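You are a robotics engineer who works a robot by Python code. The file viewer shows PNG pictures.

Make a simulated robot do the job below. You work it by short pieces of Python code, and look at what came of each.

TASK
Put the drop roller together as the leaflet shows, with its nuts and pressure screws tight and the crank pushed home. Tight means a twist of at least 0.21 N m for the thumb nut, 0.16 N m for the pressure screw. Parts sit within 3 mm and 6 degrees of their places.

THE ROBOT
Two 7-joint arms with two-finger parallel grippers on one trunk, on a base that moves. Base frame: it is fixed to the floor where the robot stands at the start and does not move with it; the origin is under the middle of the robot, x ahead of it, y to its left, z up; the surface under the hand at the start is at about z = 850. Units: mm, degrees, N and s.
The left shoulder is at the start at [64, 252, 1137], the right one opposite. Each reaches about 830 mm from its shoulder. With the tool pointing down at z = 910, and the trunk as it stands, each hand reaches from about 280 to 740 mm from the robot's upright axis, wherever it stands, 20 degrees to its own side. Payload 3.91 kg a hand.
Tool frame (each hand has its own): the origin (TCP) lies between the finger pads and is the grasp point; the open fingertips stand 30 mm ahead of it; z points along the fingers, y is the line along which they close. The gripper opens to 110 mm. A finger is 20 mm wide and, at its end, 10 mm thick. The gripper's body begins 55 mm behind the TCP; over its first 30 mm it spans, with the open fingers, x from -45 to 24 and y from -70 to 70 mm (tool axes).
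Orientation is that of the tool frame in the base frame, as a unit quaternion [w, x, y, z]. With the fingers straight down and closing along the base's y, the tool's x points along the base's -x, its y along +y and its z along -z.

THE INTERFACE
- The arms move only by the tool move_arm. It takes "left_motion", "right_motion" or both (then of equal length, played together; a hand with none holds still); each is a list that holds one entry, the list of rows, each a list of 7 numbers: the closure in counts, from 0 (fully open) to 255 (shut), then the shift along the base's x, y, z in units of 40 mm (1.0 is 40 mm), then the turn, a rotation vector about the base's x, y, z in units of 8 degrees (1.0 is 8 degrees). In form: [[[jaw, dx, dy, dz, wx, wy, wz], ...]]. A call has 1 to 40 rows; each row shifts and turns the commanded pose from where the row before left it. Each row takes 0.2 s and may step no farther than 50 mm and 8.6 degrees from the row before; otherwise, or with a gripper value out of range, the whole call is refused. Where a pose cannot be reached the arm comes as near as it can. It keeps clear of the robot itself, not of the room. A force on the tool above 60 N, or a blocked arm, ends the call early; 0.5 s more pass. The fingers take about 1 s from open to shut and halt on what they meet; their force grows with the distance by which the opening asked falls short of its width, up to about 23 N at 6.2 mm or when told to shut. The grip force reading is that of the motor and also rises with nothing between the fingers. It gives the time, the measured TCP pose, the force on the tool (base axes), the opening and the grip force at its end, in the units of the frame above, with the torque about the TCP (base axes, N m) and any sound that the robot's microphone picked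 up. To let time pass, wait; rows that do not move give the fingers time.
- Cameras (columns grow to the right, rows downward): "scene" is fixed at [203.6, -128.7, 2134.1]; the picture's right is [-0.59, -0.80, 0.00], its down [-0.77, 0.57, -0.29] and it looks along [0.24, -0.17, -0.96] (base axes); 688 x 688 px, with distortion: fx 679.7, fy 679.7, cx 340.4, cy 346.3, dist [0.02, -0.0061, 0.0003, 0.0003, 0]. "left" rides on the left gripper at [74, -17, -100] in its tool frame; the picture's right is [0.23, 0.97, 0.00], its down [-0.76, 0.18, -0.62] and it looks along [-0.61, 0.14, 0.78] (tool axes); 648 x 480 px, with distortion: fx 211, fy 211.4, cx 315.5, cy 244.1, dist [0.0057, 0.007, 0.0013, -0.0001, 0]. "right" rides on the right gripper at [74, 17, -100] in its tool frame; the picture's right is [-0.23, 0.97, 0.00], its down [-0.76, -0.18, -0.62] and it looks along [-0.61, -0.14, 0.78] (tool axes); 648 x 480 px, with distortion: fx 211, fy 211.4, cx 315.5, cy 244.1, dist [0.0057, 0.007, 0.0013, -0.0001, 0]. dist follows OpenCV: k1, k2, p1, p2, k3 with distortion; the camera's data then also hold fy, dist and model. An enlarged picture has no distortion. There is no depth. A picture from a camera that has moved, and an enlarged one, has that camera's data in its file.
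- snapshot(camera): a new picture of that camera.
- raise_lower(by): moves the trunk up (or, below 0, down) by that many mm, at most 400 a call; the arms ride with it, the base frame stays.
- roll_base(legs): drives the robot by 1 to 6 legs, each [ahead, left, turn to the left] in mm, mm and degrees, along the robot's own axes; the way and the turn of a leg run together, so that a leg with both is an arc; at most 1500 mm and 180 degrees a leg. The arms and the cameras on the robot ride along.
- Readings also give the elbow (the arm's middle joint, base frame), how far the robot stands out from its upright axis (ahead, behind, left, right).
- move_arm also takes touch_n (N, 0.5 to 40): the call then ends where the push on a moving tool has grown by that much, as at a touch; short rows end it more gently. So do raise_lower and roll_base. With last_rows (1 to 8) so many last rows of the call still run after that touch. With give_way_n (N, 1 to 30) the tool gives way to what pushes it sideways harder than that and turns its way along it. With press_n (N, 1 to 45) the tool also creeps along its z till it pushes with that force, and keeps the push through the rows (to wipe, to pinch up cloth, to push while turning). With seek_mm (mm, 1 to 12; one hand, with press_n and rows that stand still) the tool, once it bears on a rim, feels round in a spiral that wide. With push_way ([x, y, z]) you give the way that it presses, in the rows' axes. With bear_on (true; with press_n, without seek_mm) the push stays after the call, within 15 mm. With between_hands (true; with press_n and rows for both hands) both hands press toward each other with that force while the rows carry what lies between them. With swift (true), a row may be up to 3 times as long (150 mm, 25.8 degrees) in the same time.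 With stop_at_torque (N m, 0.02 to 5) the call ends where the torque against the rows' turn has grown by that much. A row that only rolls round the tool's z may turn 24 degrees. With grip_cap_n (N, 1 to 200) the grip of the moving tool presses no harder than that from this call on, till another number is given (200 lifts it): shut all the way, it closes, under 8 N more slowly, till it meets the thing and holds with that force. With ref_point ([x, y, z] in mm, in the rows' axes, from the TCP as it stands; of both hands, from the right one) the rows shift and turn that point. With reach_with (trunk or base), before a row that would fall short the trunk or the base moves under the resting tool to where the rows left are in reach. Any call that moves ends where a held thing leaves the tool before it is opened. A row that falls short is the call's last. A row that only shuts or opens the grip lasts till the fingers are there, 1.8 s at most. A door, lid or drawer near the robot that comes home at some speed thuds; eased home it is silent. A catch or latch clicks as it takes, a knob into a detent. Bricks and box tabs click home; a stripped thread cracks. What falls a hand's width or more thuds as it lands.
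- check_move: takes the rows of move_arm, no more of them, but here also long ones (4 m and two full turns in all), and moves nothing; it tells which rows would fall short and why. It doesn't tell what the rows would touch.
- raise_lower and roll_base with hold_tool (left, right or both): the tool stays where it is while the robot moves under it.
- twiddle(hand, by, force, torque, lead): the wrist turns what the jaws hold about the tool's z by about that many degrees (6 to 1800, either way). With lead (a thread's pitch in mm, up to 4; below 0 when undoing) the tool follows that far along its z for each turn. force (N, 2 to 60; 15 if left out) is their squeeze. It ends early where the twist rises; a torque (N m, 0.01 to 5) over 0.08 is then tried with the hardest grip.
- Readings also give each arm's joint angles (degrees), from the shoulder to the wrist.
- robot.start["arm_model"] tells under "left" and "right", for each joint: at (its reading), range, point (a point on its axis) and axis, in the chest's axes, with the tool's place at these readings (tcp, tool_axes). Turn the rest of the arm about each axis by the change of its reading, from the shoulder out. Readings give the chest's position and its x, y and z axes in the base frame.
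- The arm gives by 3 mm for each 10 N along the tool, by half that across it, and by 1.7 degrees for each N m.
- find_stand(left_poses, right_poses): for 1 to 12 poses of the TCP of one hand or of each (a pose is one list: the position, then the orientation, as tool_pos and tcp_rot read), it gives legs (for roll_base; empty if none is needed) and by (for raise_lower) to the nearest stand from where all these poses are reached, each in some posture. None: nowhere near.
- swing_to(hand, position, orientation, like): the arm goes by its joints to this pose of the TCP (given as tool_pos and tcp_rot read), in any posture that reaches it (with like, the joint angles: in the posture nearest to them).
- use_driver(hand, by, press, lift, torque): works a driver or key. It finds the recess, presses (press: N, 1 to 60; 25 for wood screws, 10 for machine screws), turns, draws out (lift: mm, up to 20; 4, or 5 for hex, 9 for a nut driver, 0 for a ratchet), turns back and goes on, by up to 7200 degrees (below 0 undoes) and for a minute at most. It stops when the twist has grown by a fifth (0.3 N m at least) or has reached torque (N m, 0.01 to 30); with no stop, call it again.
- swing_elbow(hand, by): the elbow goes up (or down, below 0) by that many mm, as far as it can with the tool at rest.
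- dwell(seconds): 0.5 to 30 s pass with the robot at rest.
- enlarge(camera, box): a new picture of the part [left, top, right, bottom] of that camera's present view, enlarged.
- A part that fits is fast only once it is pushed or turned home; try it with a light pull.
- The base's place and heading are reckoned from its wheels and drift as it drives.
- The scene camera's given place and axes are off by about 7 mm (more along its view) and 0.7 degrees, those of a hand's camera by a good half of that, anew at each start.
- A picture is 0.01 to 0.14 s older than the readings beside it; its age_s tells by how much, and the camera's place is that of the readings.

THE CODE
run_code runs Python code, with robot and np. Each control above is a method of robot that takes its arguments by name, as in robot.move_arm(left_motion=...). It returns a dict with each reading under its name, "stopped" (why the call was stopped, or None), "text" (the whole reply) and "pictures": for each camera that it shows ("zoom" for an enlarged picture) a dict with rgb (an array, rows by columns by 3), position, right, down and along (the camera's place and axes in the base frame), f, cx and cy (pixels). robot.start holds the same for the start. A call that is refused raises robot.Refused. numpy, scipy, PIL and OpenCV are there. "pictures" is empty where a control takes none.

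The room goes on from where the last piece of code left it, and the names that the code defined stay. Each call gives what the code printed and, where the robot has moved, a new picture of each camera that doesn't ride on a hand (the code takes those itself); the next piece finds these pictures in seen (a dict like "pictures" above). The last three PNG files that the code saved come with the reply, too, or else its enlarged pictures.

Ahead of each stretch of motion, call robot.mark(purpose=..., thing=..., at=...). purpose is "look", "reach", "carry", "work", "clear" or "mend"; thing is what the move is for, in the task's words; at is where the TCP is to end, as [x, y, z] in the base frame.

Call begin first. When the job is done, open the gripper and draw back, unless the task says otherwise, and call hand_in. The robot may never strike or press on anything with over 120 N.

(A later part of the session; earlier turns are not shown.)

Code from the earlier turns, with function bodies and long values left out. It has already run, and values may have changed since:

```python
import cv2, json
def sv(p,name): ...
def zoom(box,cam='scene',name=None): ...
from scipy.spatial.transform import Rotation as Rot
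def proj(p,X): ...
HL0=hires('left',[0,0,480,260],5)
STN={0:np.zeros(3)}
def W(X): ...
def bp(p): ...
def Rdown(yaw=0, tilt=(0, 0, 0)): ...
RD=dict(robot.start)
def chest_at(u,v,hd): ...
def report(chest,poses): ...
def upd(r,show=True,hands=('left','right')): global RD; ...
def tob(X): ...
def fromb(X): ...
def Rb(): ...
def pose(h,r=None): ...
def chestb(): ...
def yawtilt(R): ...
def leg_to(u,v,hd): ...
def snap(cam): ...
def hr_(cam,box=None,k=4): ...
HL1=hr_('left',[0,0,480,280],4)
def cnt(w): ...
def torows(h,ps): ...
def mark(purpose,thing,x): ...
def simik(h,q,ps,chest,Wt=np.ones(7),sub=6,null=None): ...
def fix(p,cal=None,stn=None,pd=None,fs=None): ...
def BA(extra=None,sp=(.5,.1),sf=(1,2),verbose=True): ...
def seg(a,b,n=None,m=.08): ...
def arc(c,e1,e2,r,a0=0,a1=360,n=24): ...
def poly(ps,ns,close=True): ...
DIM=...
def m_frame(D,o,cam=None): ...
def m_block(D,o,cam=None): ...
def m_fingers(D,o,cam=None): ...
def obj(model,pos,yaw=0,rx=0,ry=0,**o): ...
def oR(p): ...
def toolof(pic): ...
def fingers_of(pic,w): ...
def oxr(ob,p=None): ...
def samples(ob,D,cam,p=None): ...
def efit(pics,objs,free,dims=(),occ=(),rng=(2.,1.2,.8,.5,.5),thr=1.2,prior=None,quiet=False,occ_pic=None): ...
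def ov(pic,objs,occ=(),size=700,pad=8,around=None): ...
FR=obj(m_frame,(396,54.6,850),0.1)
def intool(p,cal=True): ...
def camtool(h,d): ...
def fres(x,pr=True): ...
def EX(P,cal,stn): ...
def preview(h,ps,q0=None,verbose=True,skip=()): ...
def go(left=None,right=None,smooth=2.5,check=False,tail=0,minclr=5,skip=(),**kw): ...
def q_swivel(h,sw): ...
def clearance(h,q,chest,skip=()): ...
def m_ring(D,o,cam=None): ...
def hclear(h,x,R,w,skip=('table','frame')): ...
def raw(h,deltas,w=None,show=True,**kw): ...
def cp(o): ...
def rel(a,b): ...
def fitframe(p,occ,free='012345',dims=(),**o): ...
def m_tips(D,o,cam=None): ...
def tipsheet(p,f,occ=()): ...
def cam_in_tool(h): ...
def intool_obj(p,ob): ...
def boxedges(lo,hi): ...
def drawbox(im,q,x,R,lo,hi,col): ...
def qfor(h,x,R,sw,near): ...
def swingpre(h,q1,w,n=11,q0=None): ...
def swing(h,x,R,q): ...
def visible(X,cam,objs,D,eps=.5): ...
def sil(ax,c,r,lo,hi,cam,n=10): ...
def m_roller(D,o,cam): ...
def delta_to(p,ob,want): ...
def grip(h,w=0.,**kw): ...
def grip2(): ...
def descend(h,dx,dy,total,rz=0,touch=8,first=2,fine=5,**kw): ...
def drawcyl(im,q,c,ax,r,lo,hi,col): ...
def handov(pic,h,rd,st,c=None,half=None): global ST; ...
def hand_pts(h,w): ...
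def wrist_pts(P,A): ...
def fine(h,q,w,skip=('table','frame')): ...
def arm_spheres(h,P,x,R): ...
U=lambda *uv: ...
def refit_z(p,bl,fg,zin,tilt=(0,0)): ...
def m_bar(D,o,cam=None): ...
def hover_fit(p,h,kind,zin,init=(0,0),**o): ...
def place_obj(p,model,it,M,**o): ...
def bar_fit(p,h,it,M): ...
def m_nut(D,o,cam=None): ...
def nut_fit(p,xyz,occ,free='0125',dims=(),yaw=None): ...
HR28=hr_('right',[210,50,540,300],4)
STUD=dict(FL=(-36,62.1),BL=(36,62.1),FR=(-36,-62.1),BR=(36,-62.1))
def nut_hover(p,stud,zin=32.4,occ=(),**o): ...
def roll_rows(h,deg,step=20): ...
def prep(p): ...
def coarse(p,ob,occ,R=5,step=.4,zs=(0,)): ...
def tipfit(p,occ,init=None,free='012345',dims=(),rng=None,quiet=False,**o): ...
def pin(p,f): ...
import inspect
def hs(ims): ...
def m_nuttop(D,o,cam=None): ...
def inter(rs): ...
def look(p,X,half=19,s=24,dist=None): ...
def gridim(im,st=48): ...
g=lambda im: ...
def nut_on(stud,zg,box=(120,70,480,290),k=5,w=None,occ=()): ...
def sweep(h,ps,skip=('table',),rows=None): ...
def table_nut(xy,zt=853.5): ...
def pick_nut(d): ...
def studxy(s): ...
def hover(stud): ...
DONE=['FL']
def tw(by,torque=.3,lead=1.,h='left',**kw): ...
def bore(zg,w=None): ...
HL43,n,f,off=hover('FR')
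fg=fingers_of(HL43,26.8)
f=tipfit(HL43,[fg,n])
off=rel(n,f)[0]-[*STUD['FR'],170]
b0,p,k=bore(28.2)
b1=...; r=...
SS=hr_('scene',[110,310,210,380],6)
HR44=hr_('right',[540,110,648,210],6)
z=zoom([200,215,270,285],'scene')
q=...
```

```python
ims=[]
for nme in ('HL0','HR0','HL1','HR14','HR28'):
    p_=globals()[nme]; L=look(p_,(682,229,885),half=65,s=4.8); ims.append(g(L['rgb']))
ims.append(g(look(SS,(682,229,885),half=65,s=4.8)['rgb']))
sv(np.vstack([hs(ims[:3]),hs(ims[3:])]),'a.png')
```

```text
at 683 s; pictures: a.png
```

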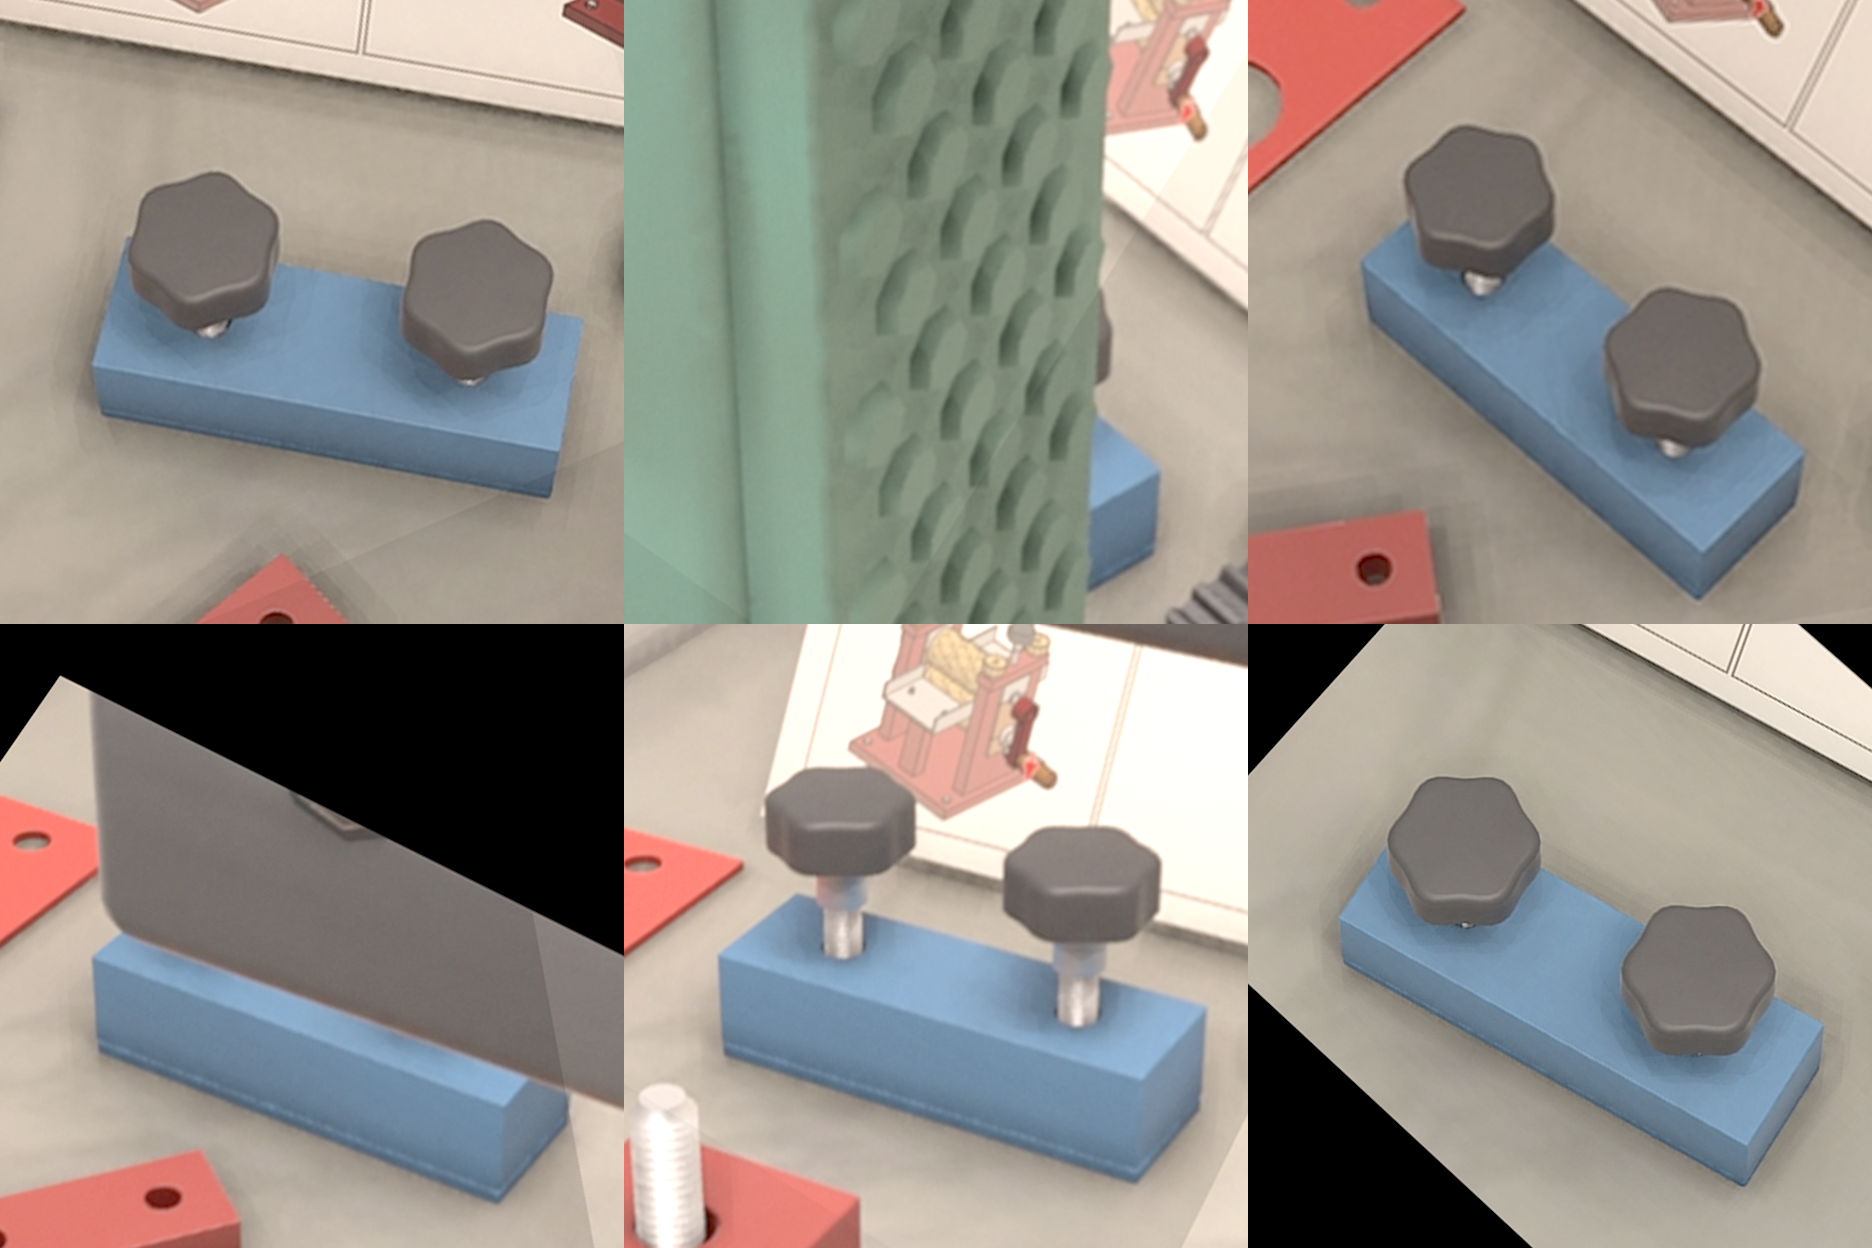

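```python
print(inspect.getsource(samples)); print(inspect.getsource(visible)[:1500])
DIM.update(kr=15.,ka=1.0,kh=12.,kf=1.5)
def m_knob(D,o,cam=None):
    # origin: middle of the top face; silhouette of a lobed prism with rounded edges
    t=np.linspace(0,2*np.pi,72,endpoint=False); r=D['kr']+D['ka']*np.cos(6*t); dr=-D['ka']*6*np.sin(6*t)
    P=np.c_[r*np.cos(t),r*np.sin(t),0*t]; T=np.c_[dr*np.cos(t)-r*np.sin(t),dr*np.sin(t)+r*np.cos(t),0*t]; T/=np.linalg.norm(T,axis=1)[:,None]; N=np.c_[T[:,1],-T[:,0],0*t]
    d=P+[0,0,-D['kh']/2]-cam; d/=np.linalg.norm(d,axis=1)[:,None]; s=(d*N).sum(1); f=D['kf']
    n=np.cross(T,d); n/=np.linalg.norm(n,axis=1)[:,None]; n*=np.sign((n*N).sum(1))[:,None]
    C=P-f*N+np.c_[0*t,0*t,np.where(s>0,-f,-D['kh']+f)]
    X=C+f*n; X[np.abs(s)<.06]=[0,0,-D['kh']/2]
    return [(X,T)],[('cyl',2,(0,0),D['kr']-D['ka']-f-.5,-D['kh']+f,-f)]
DIM.update(xa=15.,xb=48.,xh=22.)
def m_hold(D,o,cam=None):
    a,b,h=D['xa'],D['xb'],D['xh']; Pq=[(a,b),(-a,b),(-a,-b),(a,-b)]
    return poly([(*p,0) for p in Pq],[8,20,8,20])+[seg((*p,0),(*p,-h),8) for p in Pq]+poly([(*p,-h) for p in Pq],[8,20,8,20]),[([-a,-b,-h],[a,b,0])]
# rough triangulation from the sheet above
def lray(p_,uv):
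    L=look(p_,(682,229,885),half=65,s=4.8); d=L['along']+(uv[0]-L['cx'])/L['f']*L['right']+(uv[1]-L['cy'])/L['f']*L['down']; return L['position'],d/np.linalg.norm(d)
k2=inter([lray(HL0,(205,240)),lray(HL1,(1479-1248,189)),lray(HR28,(840-624,797-624)),lray(SS,(1464-1248,841-624))])
k1=inter([lray(HL0,(477,286)),lray(HL1,(1682-1248,353)),lray(HR28,(1081-624,860-624)),lray(SS,(1698-1248,970-624))])
h2=inter([lray(HL0,(209,321)),lray(HL1,(1483-1248,281)),lray(HR28,(843-624,947-624))])
h1=inter([lray(HL0,(471,367)),lray(HL1,(1673-1248,439)),lray(HR28,(1078-624,1015-624))])
print(k1,k2,h1,h2,sep='\n')
```

```text
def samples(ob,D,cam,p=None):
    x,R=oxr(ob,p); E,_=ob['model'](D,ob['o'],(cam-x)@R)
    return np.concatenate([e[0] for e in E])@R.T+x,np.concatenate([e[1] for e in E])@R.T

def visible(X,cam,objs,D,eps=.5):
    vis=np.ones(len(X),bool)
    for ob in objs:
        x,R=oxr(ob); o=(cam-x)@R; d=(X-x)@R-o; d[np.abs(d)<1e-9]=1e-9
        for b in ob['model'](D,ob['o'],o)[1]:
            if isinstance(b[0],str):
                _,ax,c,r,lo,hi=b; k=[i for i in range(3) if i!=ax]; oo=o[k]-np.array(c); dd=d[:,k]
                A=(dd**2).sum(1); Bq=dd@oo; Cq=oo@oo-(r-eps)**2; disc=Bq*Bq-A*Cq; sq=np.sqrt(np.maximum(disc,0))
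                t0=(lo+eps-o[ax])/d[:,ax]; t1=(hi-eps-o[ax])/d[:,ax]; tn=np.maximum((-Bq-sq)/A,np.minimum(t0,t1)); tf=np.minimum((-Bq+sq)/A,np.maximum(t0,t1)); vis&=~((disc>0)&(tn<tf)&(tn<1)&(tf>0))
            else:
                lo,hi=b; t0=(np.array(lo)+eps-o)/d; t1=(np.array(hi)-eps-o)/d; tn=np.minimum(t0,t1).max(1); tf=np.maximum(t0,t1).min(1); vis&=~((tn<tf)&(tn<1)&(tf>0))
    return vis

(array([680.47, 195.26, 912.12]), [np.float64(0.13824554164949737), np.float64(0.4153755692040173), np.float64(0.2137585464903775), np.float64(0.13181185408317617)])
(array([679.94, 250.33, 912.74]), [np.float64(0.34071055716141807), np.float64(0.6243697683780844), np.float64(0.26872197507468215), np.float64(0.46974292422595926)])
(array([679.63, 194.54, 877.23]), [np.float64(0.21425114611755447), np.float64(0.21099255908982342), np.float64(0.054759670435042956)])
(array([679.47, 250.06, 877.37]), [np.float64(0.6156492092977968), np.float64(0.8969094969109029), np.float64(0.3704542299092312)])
at 683 s; pictures: none, as the robot has not moved
```

```python
K=[obj(m_knob,k1[0],-5),obj(m_knob,k2[0],-5)]; HO=obj(m_hold,(679.6,222.3,877.2),0)
PICS=[HL0,HL1,HR28,SS]
DIM.update(kh=13.,xa=15.,xb=47.5,xh=26.)
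efit(PICS,K+[HO],['0125','0125','0125'],dims=('kr','ka','kh','xa','xb','xh'),rng=(3,2,1.5,1,.8,.6),prior=[3,3,3,15]*3+[2,1,3,3,3,4])
sv(hs([ov(p_,K+[HO],size=480) for p_ in PICS]),'a.png')
```

```text
n 943 med|e| 0.12 [[680.21, 195.1, 913.07, 0.0, 0.0, -1.17], [680.27, 250.88, 913.11, 0.0, 0.0, -1.13], [680.41, 222.94, 876.82, 0.0, 0.0, -0.06]] {'kr': 14.94, 'ka': 0.74, 'kh': 11.94, 'xa': 15.85, 'xb': 49.67, 'xh': 25.09}
at 683 s; pictures: a.png
```

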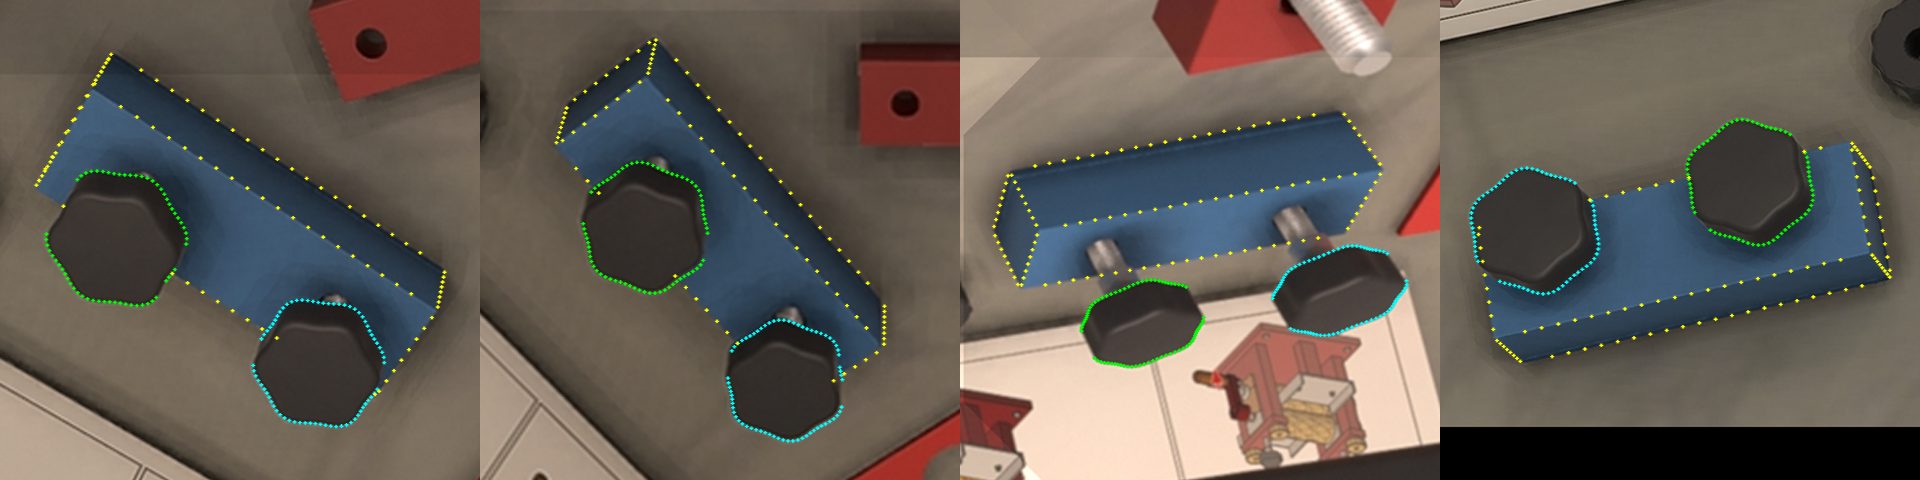

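```python
P=[('pick1','left',np.array([680,195,929.]),Rdown(180)),('pick2','left',np.array([680,251,929.]),Rdown(180)),('lift2','left',np.array([680,251,975.]),Rdown(180)),
   ('holeL hi','left',np.array([395.6,116.7,1090.]),Rdown(180)),('holeR hi','left',np.array([395.6,-7.5,1090.]),Rdown(180)),('holeR lo','left',np.array([395.6,-7.5,1066.]),Rdown(180)),
   ('parkR','right',np.array([570,-192,1069.]),Rdown(0))]
for st in [(120,-255,40),(120,-255,27),(120,-255,22),(120,-255,15),(120,-225,22)]:
    print(st); report(chest_at(*st),P)
print(chestb()[0], chest_at(120,-255,40)[0])
```

```text
(120, -255, 40)
pick1     l ok None best None bad []
pick2     l ok None best None bad []
lift2     l ok None best None bad []
holeL hi  l ok (50, 100, 6) best (80, [140, 31, -94, 105, 111, -93, -146]) bad []
holeR hi  l ok (50, 100, 6) best (70, [146, 18, -94, 111, 118, -85, -130]) bad []
holeR lo  l ok (50, 100, 6) best (70, [144, 18, -96, 112, 115, -83, -128]) bad []
parkR     r ok (-100, -50, 6) best (-80, [151, 55, -106, 125, 113, -90, 107]) bad []
(120, -255, 27)
pick1     l ok None best None bad []
pick2     l ok None best None bad []
lift2     l ok None best None bad []
holeL hi  l ok (50, 100, 6) best (80, [148, 49, -101, 117, 114, -92, -140]) bad []
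holeR hi  l ok (60, 100, 5) best (80, [141, 33, -88, 122, 115, -92, -117]) bad []
holeR lo  l ok (60, 100, 5) best (70, [149, 32, -101, 124, 117, -81, -120]) bad []
parkR     r ok (-100, -50, 6) best (-80, [140, 38, -96, 113, 110, -91, 101]) bad []
(120, -255, 22)
pick1     l ok (-110, 120, 14) best (70, [121, 12, -111, 35, -71, 82, -1]) bad [(-180, -10, 'frame3'), (170, -9, 'frame3')]
pick2     l ok None best None bad []
lift2     l ok None best None bad []
holeL hi  l ok (50, 100, 6) best (80, [-26, 125, 73, 122, 115, -92, -138]) bad []
holeR hi  l ok (60, 100, 5) best (80, [143, 39, -90, 126, 117, -91, -114]) bad []
holeR lo  l ok (60, 100, 5) best (70, [152, 38, -103, 128, 117, -81, -117]) bad []
parkR     r ok (-100, -50, 6) best (-80, [138, 31, -94, 108, -71, 91, -81]) bad []
(120, -255, 15)
pick1     l ok (-60, 120, 11) best (70, [125, 28, -113, 54, -73, 79, 8]) bad [(-140, -33, 'frame3'), (140, -8, 'frameE')]
pick2     l ok (-110, 130, 17) best (70, [123, 28, -112, 42, -72, 81, -3]) bad [(-180, -30, 'frame3'), (170, -24, 'frame3')]
lift2     l ok (-120, 140, 19) best (70, [127, 28, -113, 42, -70, 85, -4]) bad [(-150, -8, 'frameE'), (150, 5, 'frameE')]
holeL hi  l ok (50, 100, 6) best (60, [11, 129, 30, 128, 126, -75, -147]) bad []
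holeR hi  l ok (50, 100, 6) best (70, [-19, 134, 73, 132, 122, -82, -115]) bad []
holeR lo  l ok (50, 100, 6) best (70, [158, 46, -109, 134, 119, -80, -114]) bad []
parkR     r ok (-100, -40, 7) best (-70, [144, 21, -102, 100, 115, -84, 91]) bad []
(120, -225, 22)
pick1     l ok (-40, 130, 11) best (70, [122, 12, -111, 42, -72, 81, 5]) bad [(-180, -28, 'frame3'), (170, -27, 'frame3')]
pick2     l ok (-180, 140, 23) best (60, [122, 9, -120, 26, -61, 82, -9]) bad [(-150, 2, 'frameE'), (170, 5, 'frameE')]
lift2     l ok (-180, 170, 29) best (60, [126, 9, -120, 25, -60, 86, -9]) bad []
holeL hi  l ok (50, 100, 6) best (80, [-29, 128, 78, 124, 116, -91, -132]) bad []
holeR hi  l ok (60, 100, 5) best (70, [152, 33, -98, 126, 121, -83, -113]) bad []
holeR lo  l ok (60, 100, 5) best (70, [150, 33, -100, 128, 117, -81, -112]) bad []
parkR     r ok (-100, -50, 6) best (-80, [140, 36, -95, 112, 110, -91, 98]) bad []
[ 152.56 -231.98 1148.9 ] [ 155.82 -230.95 1144.8 ]
at 683 s; pictures: none, as the robot has not moved
```

```python
def rotabout(x,deg,c=(120,-255,0)): return Rot.from_euler('z',deg,degrees=True).apply(np.array(x,float)-c)+c
x0=pose('left')[0]
for yw in (203,):
    go(left=[(x0+[0,0,60],None,None),(rotabout((395.6,-7.5,1110),23),Rdown(yw),None),(rotabout((395.6,-7.5,1064),23),None,None),(None,Rdown(yw-90),None),(None,Rdown(yw-180),None)],check=True)
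wps=[(x0+[0,0,30],None,None,20),((450,75,1078),Rdown(130),46),((560,160,1050),Rdown(180),46)]
ps=go(left=wps,check=True); sw=sweep('left',ps['left']); print([ (o[1],o[3][0][:2]) for o in sw])
print(leg_to(120,-255,17))
c=chest_at(120,-255,17); print(clearance('right',RD['right_joint angles'],c), clearance('right',RD['right_joint angles'],chest_at(120,-255,28)))
report(c,P)
```

```text
pre l: 45 rows; min clr (59, 'lwallE') row 25 ; margins [46, 39, 79, 12, 81, 0, 71] err 0.0 ; end q [108, 38, -57, 132, -75, 115, -101] sw 110
every row is in reach
 pre l: 17 rows; min clr (100, 'frame5') row 0 ; margins [52, 27, 77, 23, 63, 1, 143] err 0.0 ; end q [118, 4, -70, 55, -101, 107, 10] sw 107
every row is in reach
[([358, -9, 1044], (0.0, 'frame')), ([358, -8, 1054], (4.1, 'frame')), ([364, -3, 1065], (15.2, 'frame')), ([376, 8, 1071], (21.2, 'frame')), ([391, 22, 1073], (22.7, 'frame')), ([406, 36, 1074], (24.1, 'frame')), ([422, 50, 1076], (25.5, 'frame')), ([437, 64, 1077], (26.6, 'frame')), ([453, 77, 1076], (25.9, 'frame')), ([469, 90, 1073], (23.2, 'frame')), ([485, 102, 1069], (23.2, 'frame')), ([501, 114, 1065], (35.4, 'frame')), ([517, 127, 1061], (52.5, 'frame')), ([533, 139, 1057], (71.3, 'frame')), ([547, 150, 1053], (89.3, 'frame')), ([557, 157, 1051], (100.8, 'frame')), ([560, 160, 1050], (104.9, 'frame'))]
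[3.337321349038078, 3.833932027570419, -22.866894716068998]
(47, 'rwallE') (115, 'jelly1')
pick1     l ok (-60, 120, 12) best (70, [124, 24, -112, 49, -72, 80, 6]) bad [(-150, -35, 'frame3'), (150, -24, 'frame3')]
pick2     l ok (-110, 130, 18) best (70, [122, 23, -111, 36, -71, 82, -6]) bad [(-180, -13, 'frame3'), (170, -11, 'frame3')]
lift2     l ok (-170, 140, 22) best (70, [126, 23, -112, 36, -70, 86, -6]) bad [(-180, 8, 'frameE'), (170, 2, 'frameE')]
holeL hi  l ok (50, 100, 6) best (70, [-2, 123, 47, 126, 121, -83, -142]) bad []
holeR hi  l ok (60, 100, 5) best (80, [146, 45, -92, 130, 118, -91, -112]) bad []
holeR lo  l ok (60, 100, 5) best (70, [156, 43, -107, 132, 118, -80, -115]) bad []
parkR     r ok (-100, -40, 7) best (-70, [145, 23, -102, 103, 115, -84, 92]) bad []
at 683 s; pictures: scene
```

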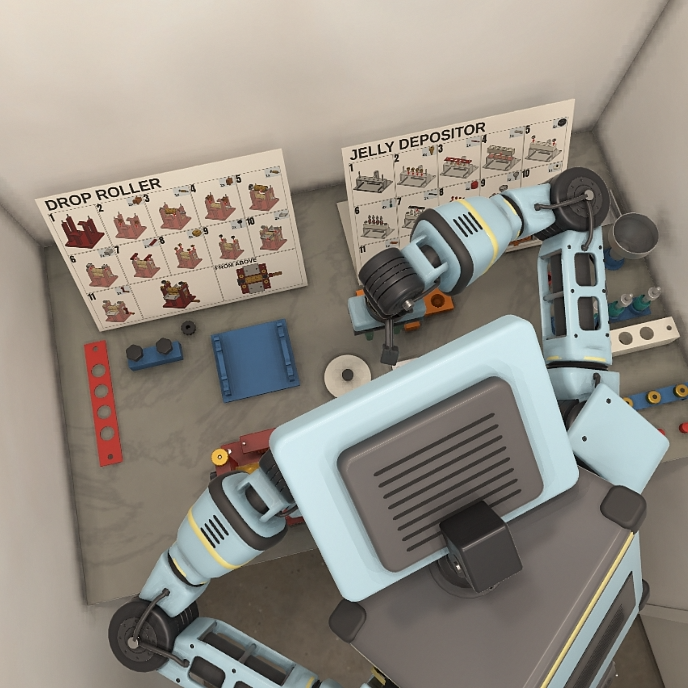

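```python
mark('reach','pressure screw',(680,195,929))
go(left=wps)
r=robot.roll_base(legs=[[0,0,-23.]],hold_tool='left'); ST=2; STN[2]=STN[1].copy(); upd(r); print(RD['robot x, y, heading'],RD['stands out'])
```

```text
pre l: 17 rows; min clr (100, 'frame5') row 0 ; margins [52, 27, 77, 23, 63, 1, 143] err 0.0 ; end q [118, 4, -70, 55, -101, 107, 10] sw 107
t 686.9 stopped: None {"left joints allow a turn about the tool's z of": [180.0, -160.0]}
 l pos [ 561.25  160.4  1051.  ] yaw -179.88 tilt [-0.05  0.22] w 46.2 gf 0.0 F [-1.8  -0.11 -0.1 ] T [0.03 0.01 0.02] 
    q [126.4, 4.8, -88.9, 54.2, -83.1, 97.5, 10.0] sw 87 elb [ 258.  183. 1197.] (140, 'frameE')
t 690.6 stopped: None {}
 l pos [ 563.63  159.67 1050.5 ] yaw 179.54 tilt [ 0.13 -0.09] w 46.2 gf 0.1 F [ 0.11  0.26 -0.7 ] T [ 0.    0.02 -0.05] 
    q [129.1, 45.5, -90.8, 90.2, -81.4, 98.0, 28.2] sw 90 elb [ 281.  279. 1194.] (78, 'lwallE')
 r pos [ 562.48 -374.53 1069.8 ] yaw -23.19 tilt [0.23 0.11] w 35.6 gf 0.1 F [-0.37  0.61 -0.3 ] T [ 0.02  0.01 -0.05] 
    q [135.7, 56.5, -88.7, 124.8, -71.3, 97.7, -70.2] sw -90 elb [ 515. -676. 1208.] (45, 'rwallE')
[7.7, -290.5, -6.1] [647.0, 290.0, 536.0, 577.0]
at 691 s; pictures: scene
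```

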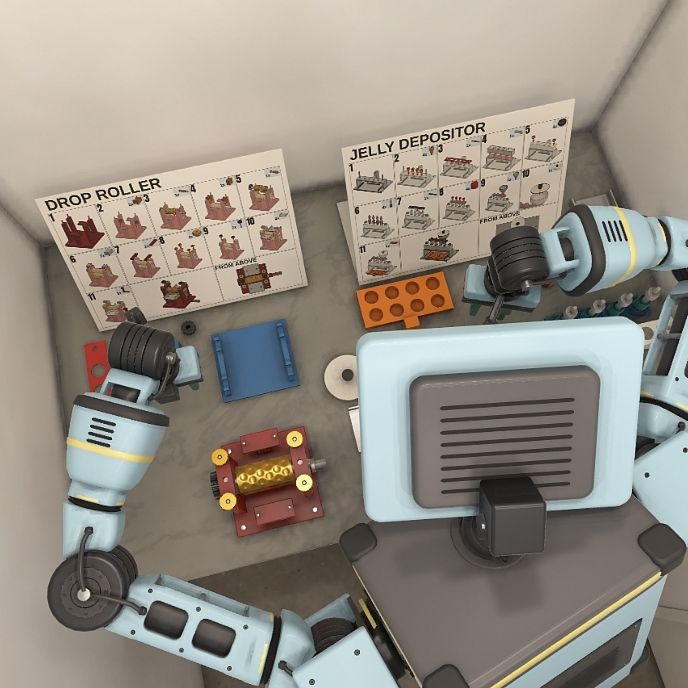

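```python
HL45=hr_('left',[180,40,520,300],5); HR45=hr_('right',[0,0,648,330],4)
fg=fingers_of(HL45,46); f=tipfit(HL45,[fg]); sv(tipsheet(HL45,f,[fg]),'b.png')
sv(HL45['rgb'],'a.png'); sv(cv2.resize(HR45['rgb'],None,fx=.75,fy=.75,interpolation=cv2.INTER_AREA),'c.png')
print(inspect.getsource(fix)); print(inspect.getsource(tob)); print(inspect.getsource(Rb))
```

```text
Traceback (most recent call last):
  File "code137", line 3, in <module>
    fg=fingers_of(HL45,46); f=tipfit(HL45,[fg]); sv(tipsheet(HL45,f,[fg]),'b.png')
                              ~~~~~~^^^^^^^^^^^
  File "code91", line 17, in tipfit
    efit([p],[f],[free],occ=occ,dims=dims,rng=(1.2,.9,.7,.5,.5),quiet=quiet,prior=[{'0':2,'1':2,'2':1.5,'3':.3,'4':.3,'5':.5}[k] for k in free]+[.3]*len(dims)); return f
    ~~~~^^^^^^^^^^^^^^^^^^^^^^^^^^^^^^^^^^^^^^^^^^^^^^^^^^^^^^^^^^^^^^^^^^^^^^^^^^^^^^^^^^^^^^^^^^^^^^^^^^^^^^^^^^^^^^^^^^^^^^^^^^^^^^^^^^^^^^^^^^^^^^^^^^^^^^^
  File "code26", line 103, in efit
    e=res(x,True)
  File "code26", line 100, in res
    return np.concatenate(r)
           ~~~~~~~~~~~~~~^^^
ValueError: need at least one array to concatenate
at 691 s; pictures: 802_zoom.png, 803_zoom.png, 804_zoom.png
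```

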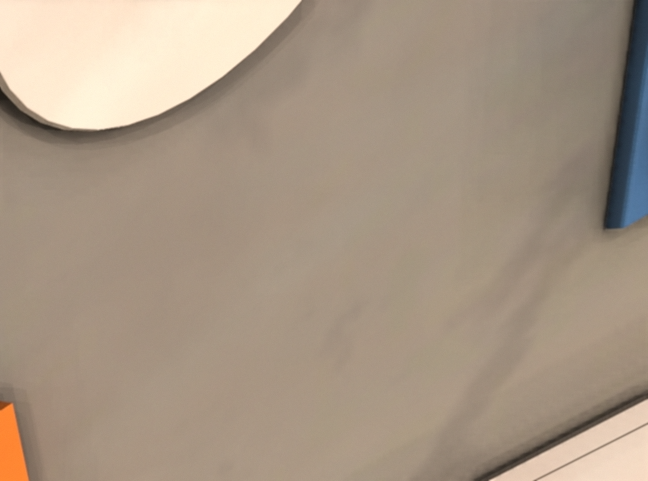

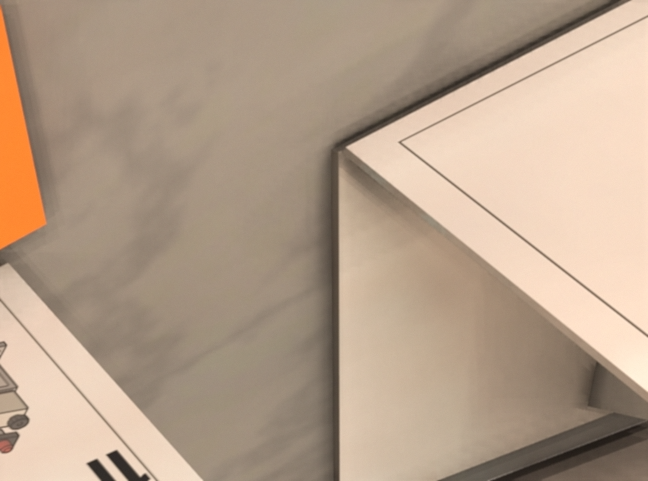

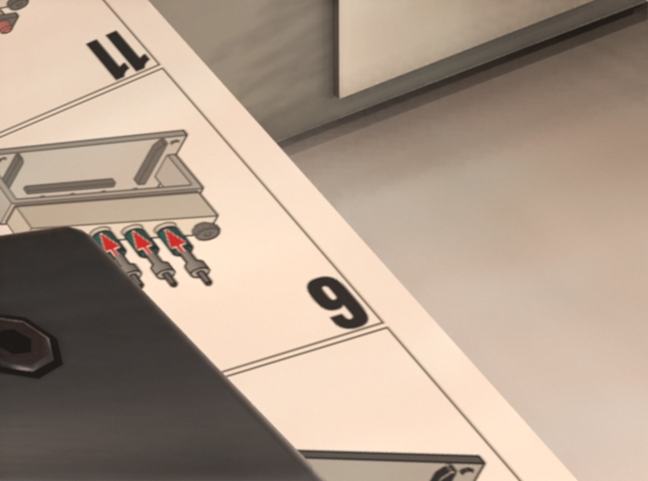

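```python
sv(HL45['rgb'],'a.png'); sv(cv2.resize(HR45['rgb'],None,fx=.72,fy=.72,interpolation=cv2.INTER_AREA),'c.png')
```

```text
at 691 s; pictures: a.png, c.png
```

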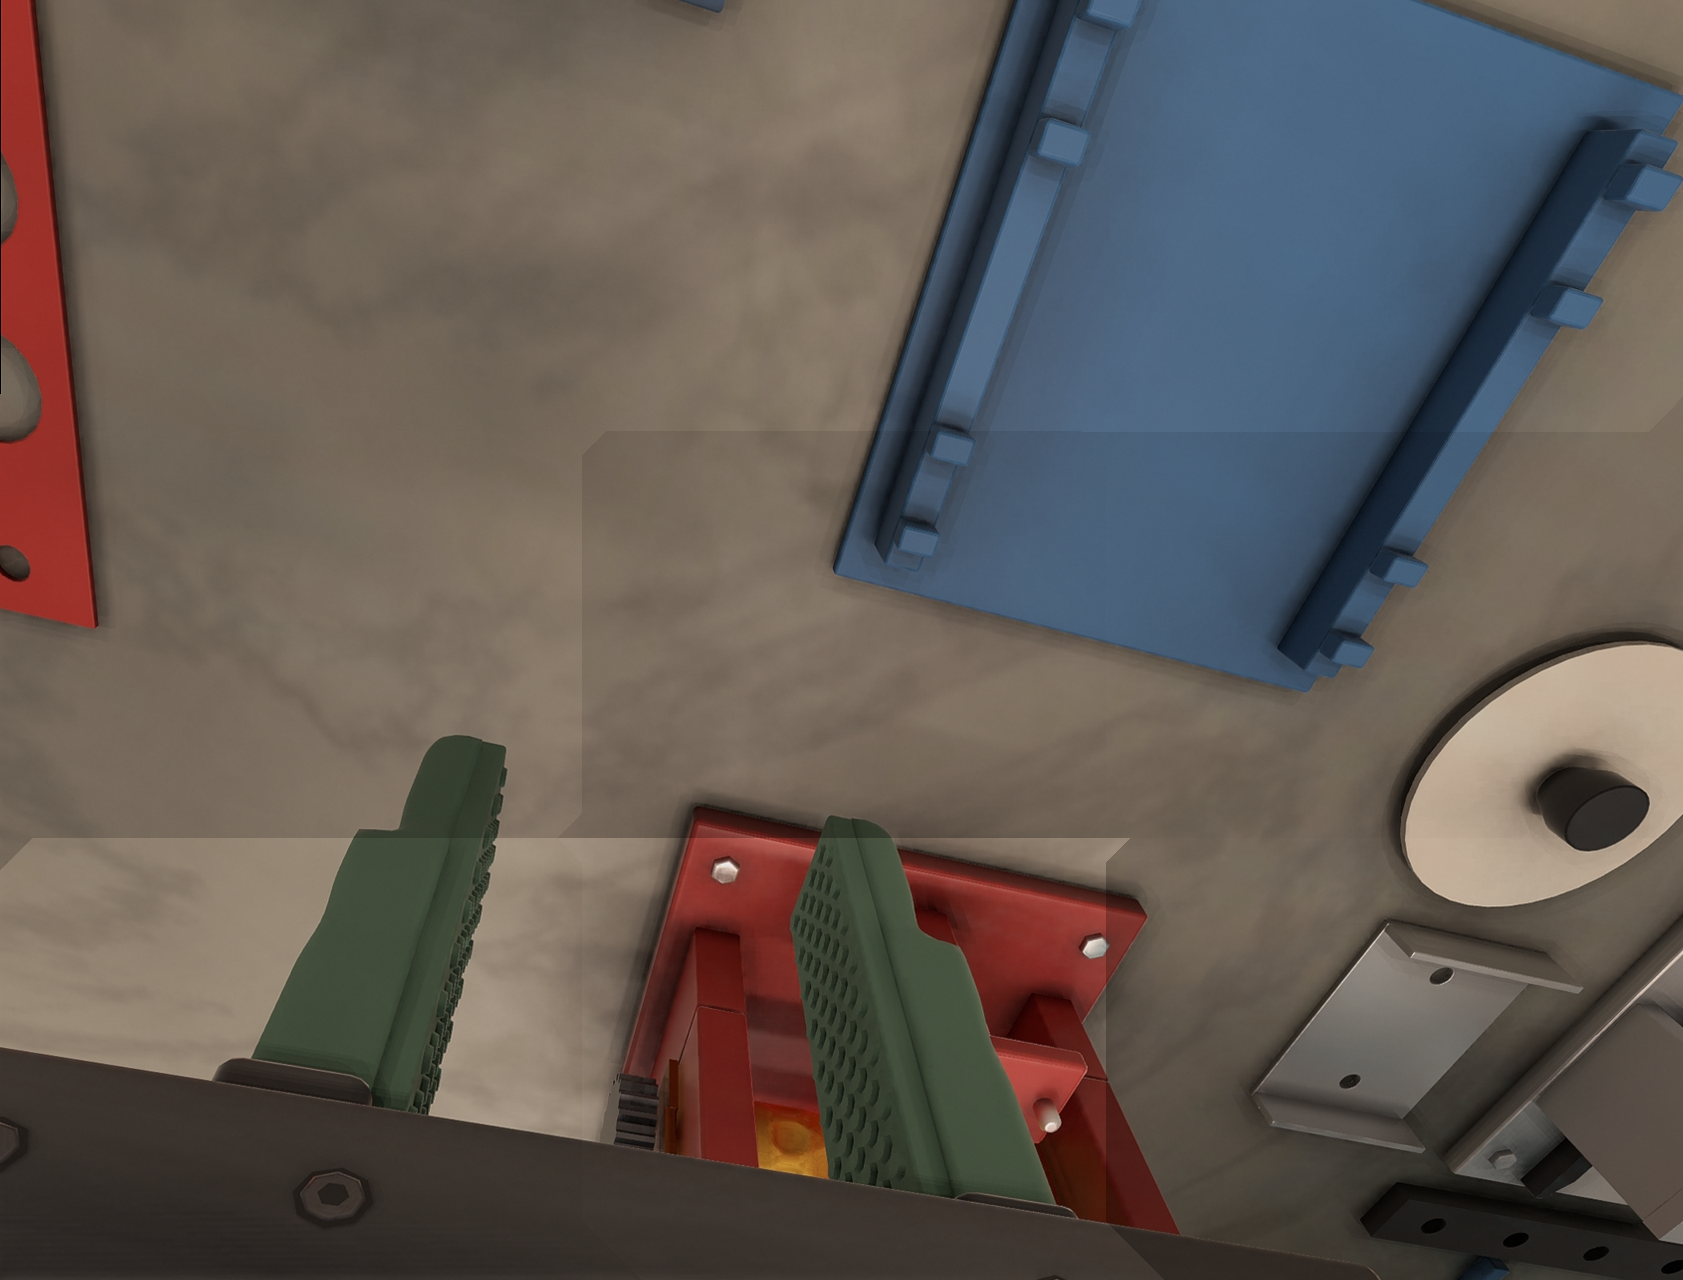

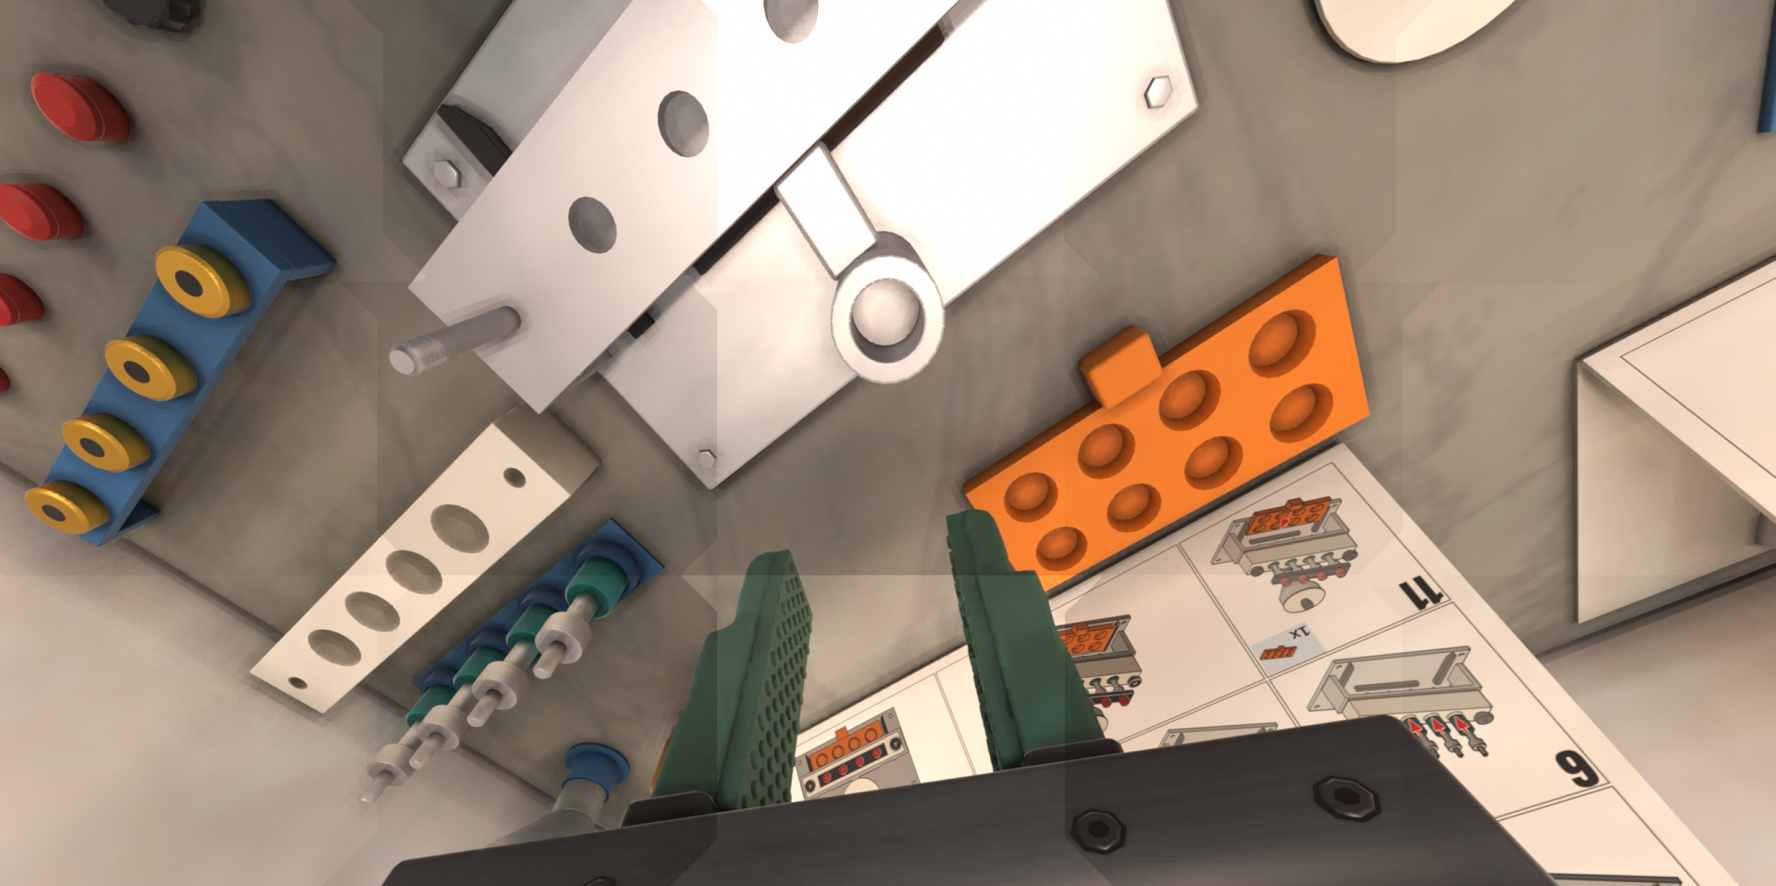

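```python
wps=[((672,192,1000),Rdown(179),46),((680.2,195.1,952),None,46,22)]
mark('reach','pressure screw',(680,195,929)); go(left=wps,smooth=2)
def knob_fit(p,xyz,occ,yaw=-1,free='0125',dims=(),others=()):
    k=obj(m_knob,xyz,yaw); coarse(p,k,occ,R=5,step=.7); efit([p],[k],[free],occ=occ,dims=dims,rng=(2,1.2,.8,.6,.5),prior=[{'0':3,'1':3,'2':3,'3':2,'4':2,'5':10}[c] for c in free]+[1]*len(dims)); return k
HL46=hr_('left',[200,120,440,280],5); p=HL46; fg=fingers_of(p,46)
k=knob_fit(p,K[0]['p'][:3],[fg]); k_=knob_fit(p,K[1]['p'][:3],[fg]); ho=cp(HO); coarse(p,ho,[fg,k,k_],R=5,step=.7); efit([p],[ho],['0125'],occ=[fg,k,k_])
print(intool_obj(p,k)[0]); sv(ov(p,[k,k_,ho],[fg],1000),'a.png')
```

```text
pre l: 8 rows; min clr (78, 'frameE') row 7 ; margins [41, 49, 53, 47, 77, 17, 145] err 0.0 ; end q [118, 26, -94, 49, -87, 89, 6] sw 86
t 692.4 stopped: None {"left joints allow a turn about the tool's z of": [170.0, -160.0]}
 l pos [679.98 195.73 952.2 ] yaw 179.20 tilt [-0.04  0.22] w 46.2 gf 0.1 F [0.09 0.04 0.6 ] T [0.01 0.   0.02] 
    q [118.1, 25.7, -92.8, 49.4, -87.6, 89.3, 6.1] sw 87 elb [ 371.  202. 1146.] (77, 'frameE')
n 63 med|e| 0.05 [[684.96, 191.68, 912.69, 0.0, 0.0, -0.38]] {}
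n 64 med|e| 0.08 [[685.34, 247.11, 912.69, 0.0, 0.0, -0.29]] {}
n 77 med|e| 0.07 [[684.6, 219.55, 875.91, 0.0, 0.0, -0.42]] {}
[ 4.58  2.96 39.8 ]
at 692 s; pictures: scene, a.png
```

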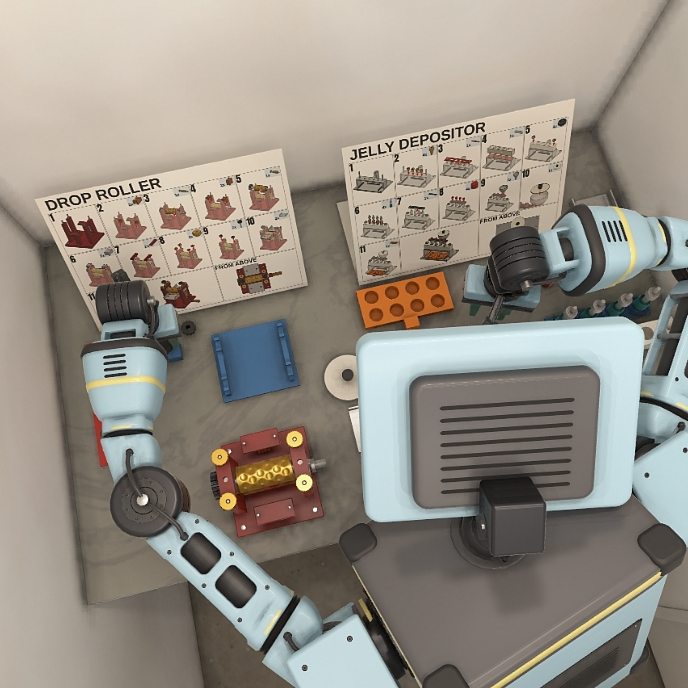

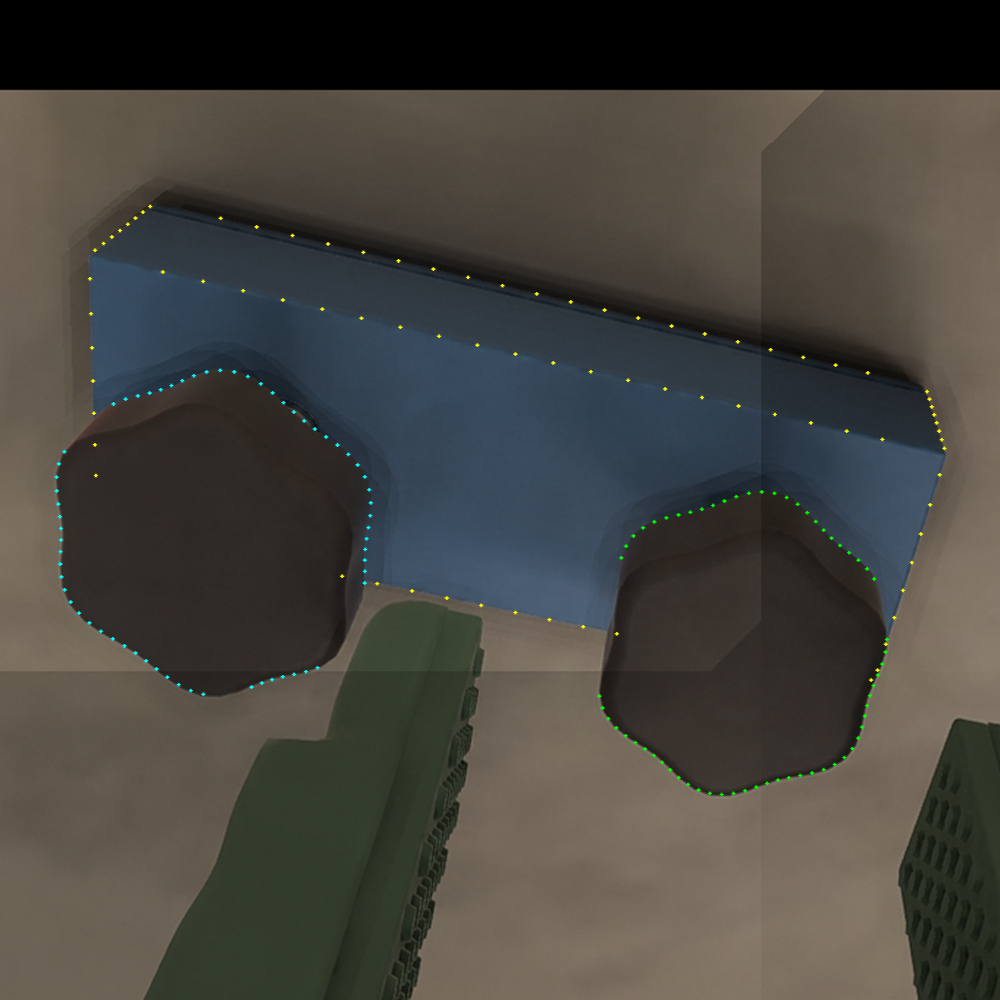

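```python
d=delta_to(p,k,[0,0,15.]); print(d)
def rereg(meas,true,dth):
    Xb=fromb(meas); s=STN[ST].copy(); s[2]+=dth; Q=Rot.from_euler('z',s[2],degrees=True); s[:2]=(W(np.array(true,float))-Q.apply(Xb))[:2]; STN[ST]=s
r=raw('left',[(d[0],d[1],-4,0,0,.4),(0,0,d[2]*.45),(0,0,d[2]*.55+4)],w=40.,show=False)
rereg((685.15,219.4,0),(680.25,223.,0),.45); print(STN)
HL47=hr_('left',[270,160,390,260],5); p=HL47; fg=fingers_of(p,40); k=knob_fit(p,K[0]['p'][:3],[fg]); print(intool_obj(p,k)[0]); sv(ov(p,[k],[fg],700,pad=120),'a.png')
it=intool_obj(p,k)[0]
if abs(it[0])<1.2 and abs(it[1])<1.5: grip('left',0.)
```

```text
[  4.44  -3.05 -24.81]
{0: array([0., 0., 0.]), 1: array([ 0.25, -0.92, -0.13]), 2: array([-3.34, -1.31,  0.32])}
n 63 med|e| 0.07 [[680.47, 194.97, 912.0, 0.0, 0.0, -0.15]] {}
[-0.12 -0.01 15.41]
t 694.0 stopped: None {'left_mean force': [0.18, -0.02, -0.13], 'right_mean force': [-0.18, -0.31, -0.31], "left joints allow a turn about the tool's z of": [170.0, -160.0]}
 l pos [679.95 195.76 926.5 ] yaw 179.99 tilt [-0.02  0.11] w 28.5 gf 22.9 F [-0.56 -0.46 -0.3 ] T [ 0.01  0.01 -0.03] 
    q [115.8, 24.3, -93.1, 47.4, -88.2, 87.1, 5.9] sw 87 elb [ 371.  197. 1133.] (63, 'frameE')
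at 694 s; pictures: scene, a.png
```

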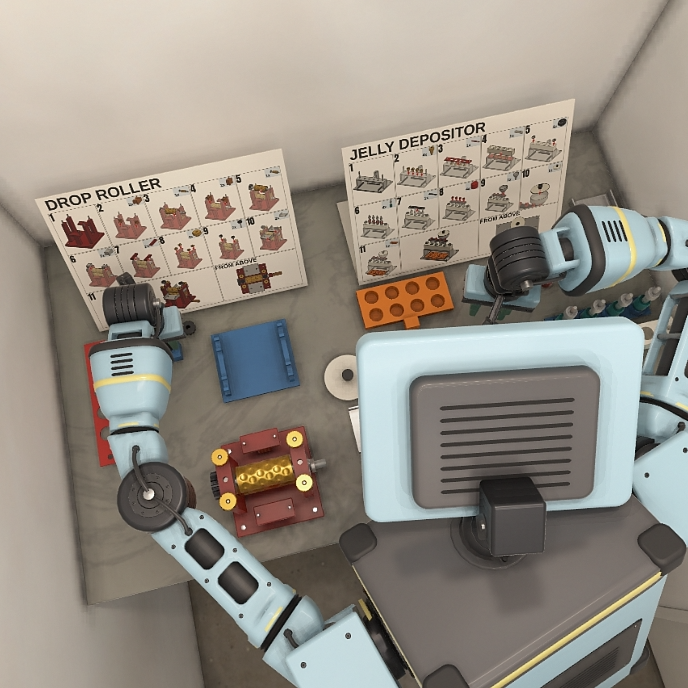

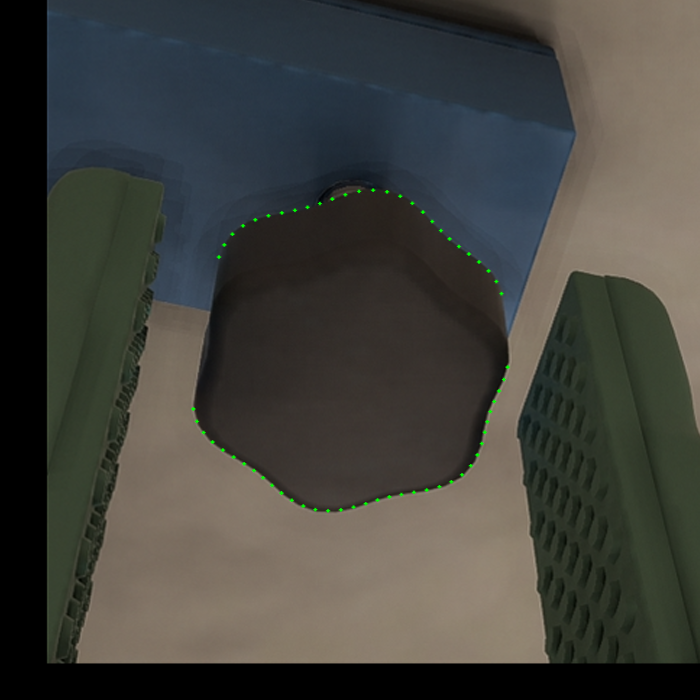

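```python
x0=pose('left')[0]; HR_=FR['p'][:3]+[0,-62.1,154.5]; HL_=FR['p'][:3]+[0,62.1,154.5]
mark('carry','pressure screw',HR_+[0,0,64])
go(left=[(x0+[0,0,42],None,None,12)],smooth=1.5)
HL48=hr_('left',[250,120,400,260],6); p=HL48; fg=fingers_of(p,28.5); k=knob_fit(p,place_obj(p,m_knob,[0,0,15.4],np.diag([1.,-1,-1]))['p'][:3],[fg]); print(intool_obj(p,k)[0]); sv(g(ov(p,[k],[fg],1000,pad=200)),'a.png')
```

```text
pre l: 5 rows; min clr (64, 'frameE') row 0 ; margins [51, 47, 54, 45, 76, 24, 166] err 0.0 ; end q [119, 24, -92, 47, -87, 91, 6] sw 88
t 695.5 stopped: None {"left joints allow a turn about the tool's z of": [170.0, -160.0]}
 l pos [679.87 195.94 970.2 ] yaw 179.99 tilt [-0.02  0.11] w 28.5 gf 22.5 F [-0.67  0.04 -0.5 ] T [-0.    0.01 -0.01] 
    q [119.4, 24.4, -92.2, 47.4, -87.4, 91.1, 5.9] sw 88 elb [ 371.  197. 1153.] (82, 'frameE')
n 53 med|e| 0.05 [[681.03, 195.27, 954.71, 0.0, 0.0, -0.19]] {}
[ 0.08 -0.13 15.26]
at 695 s; pictures: scene, a.png
```

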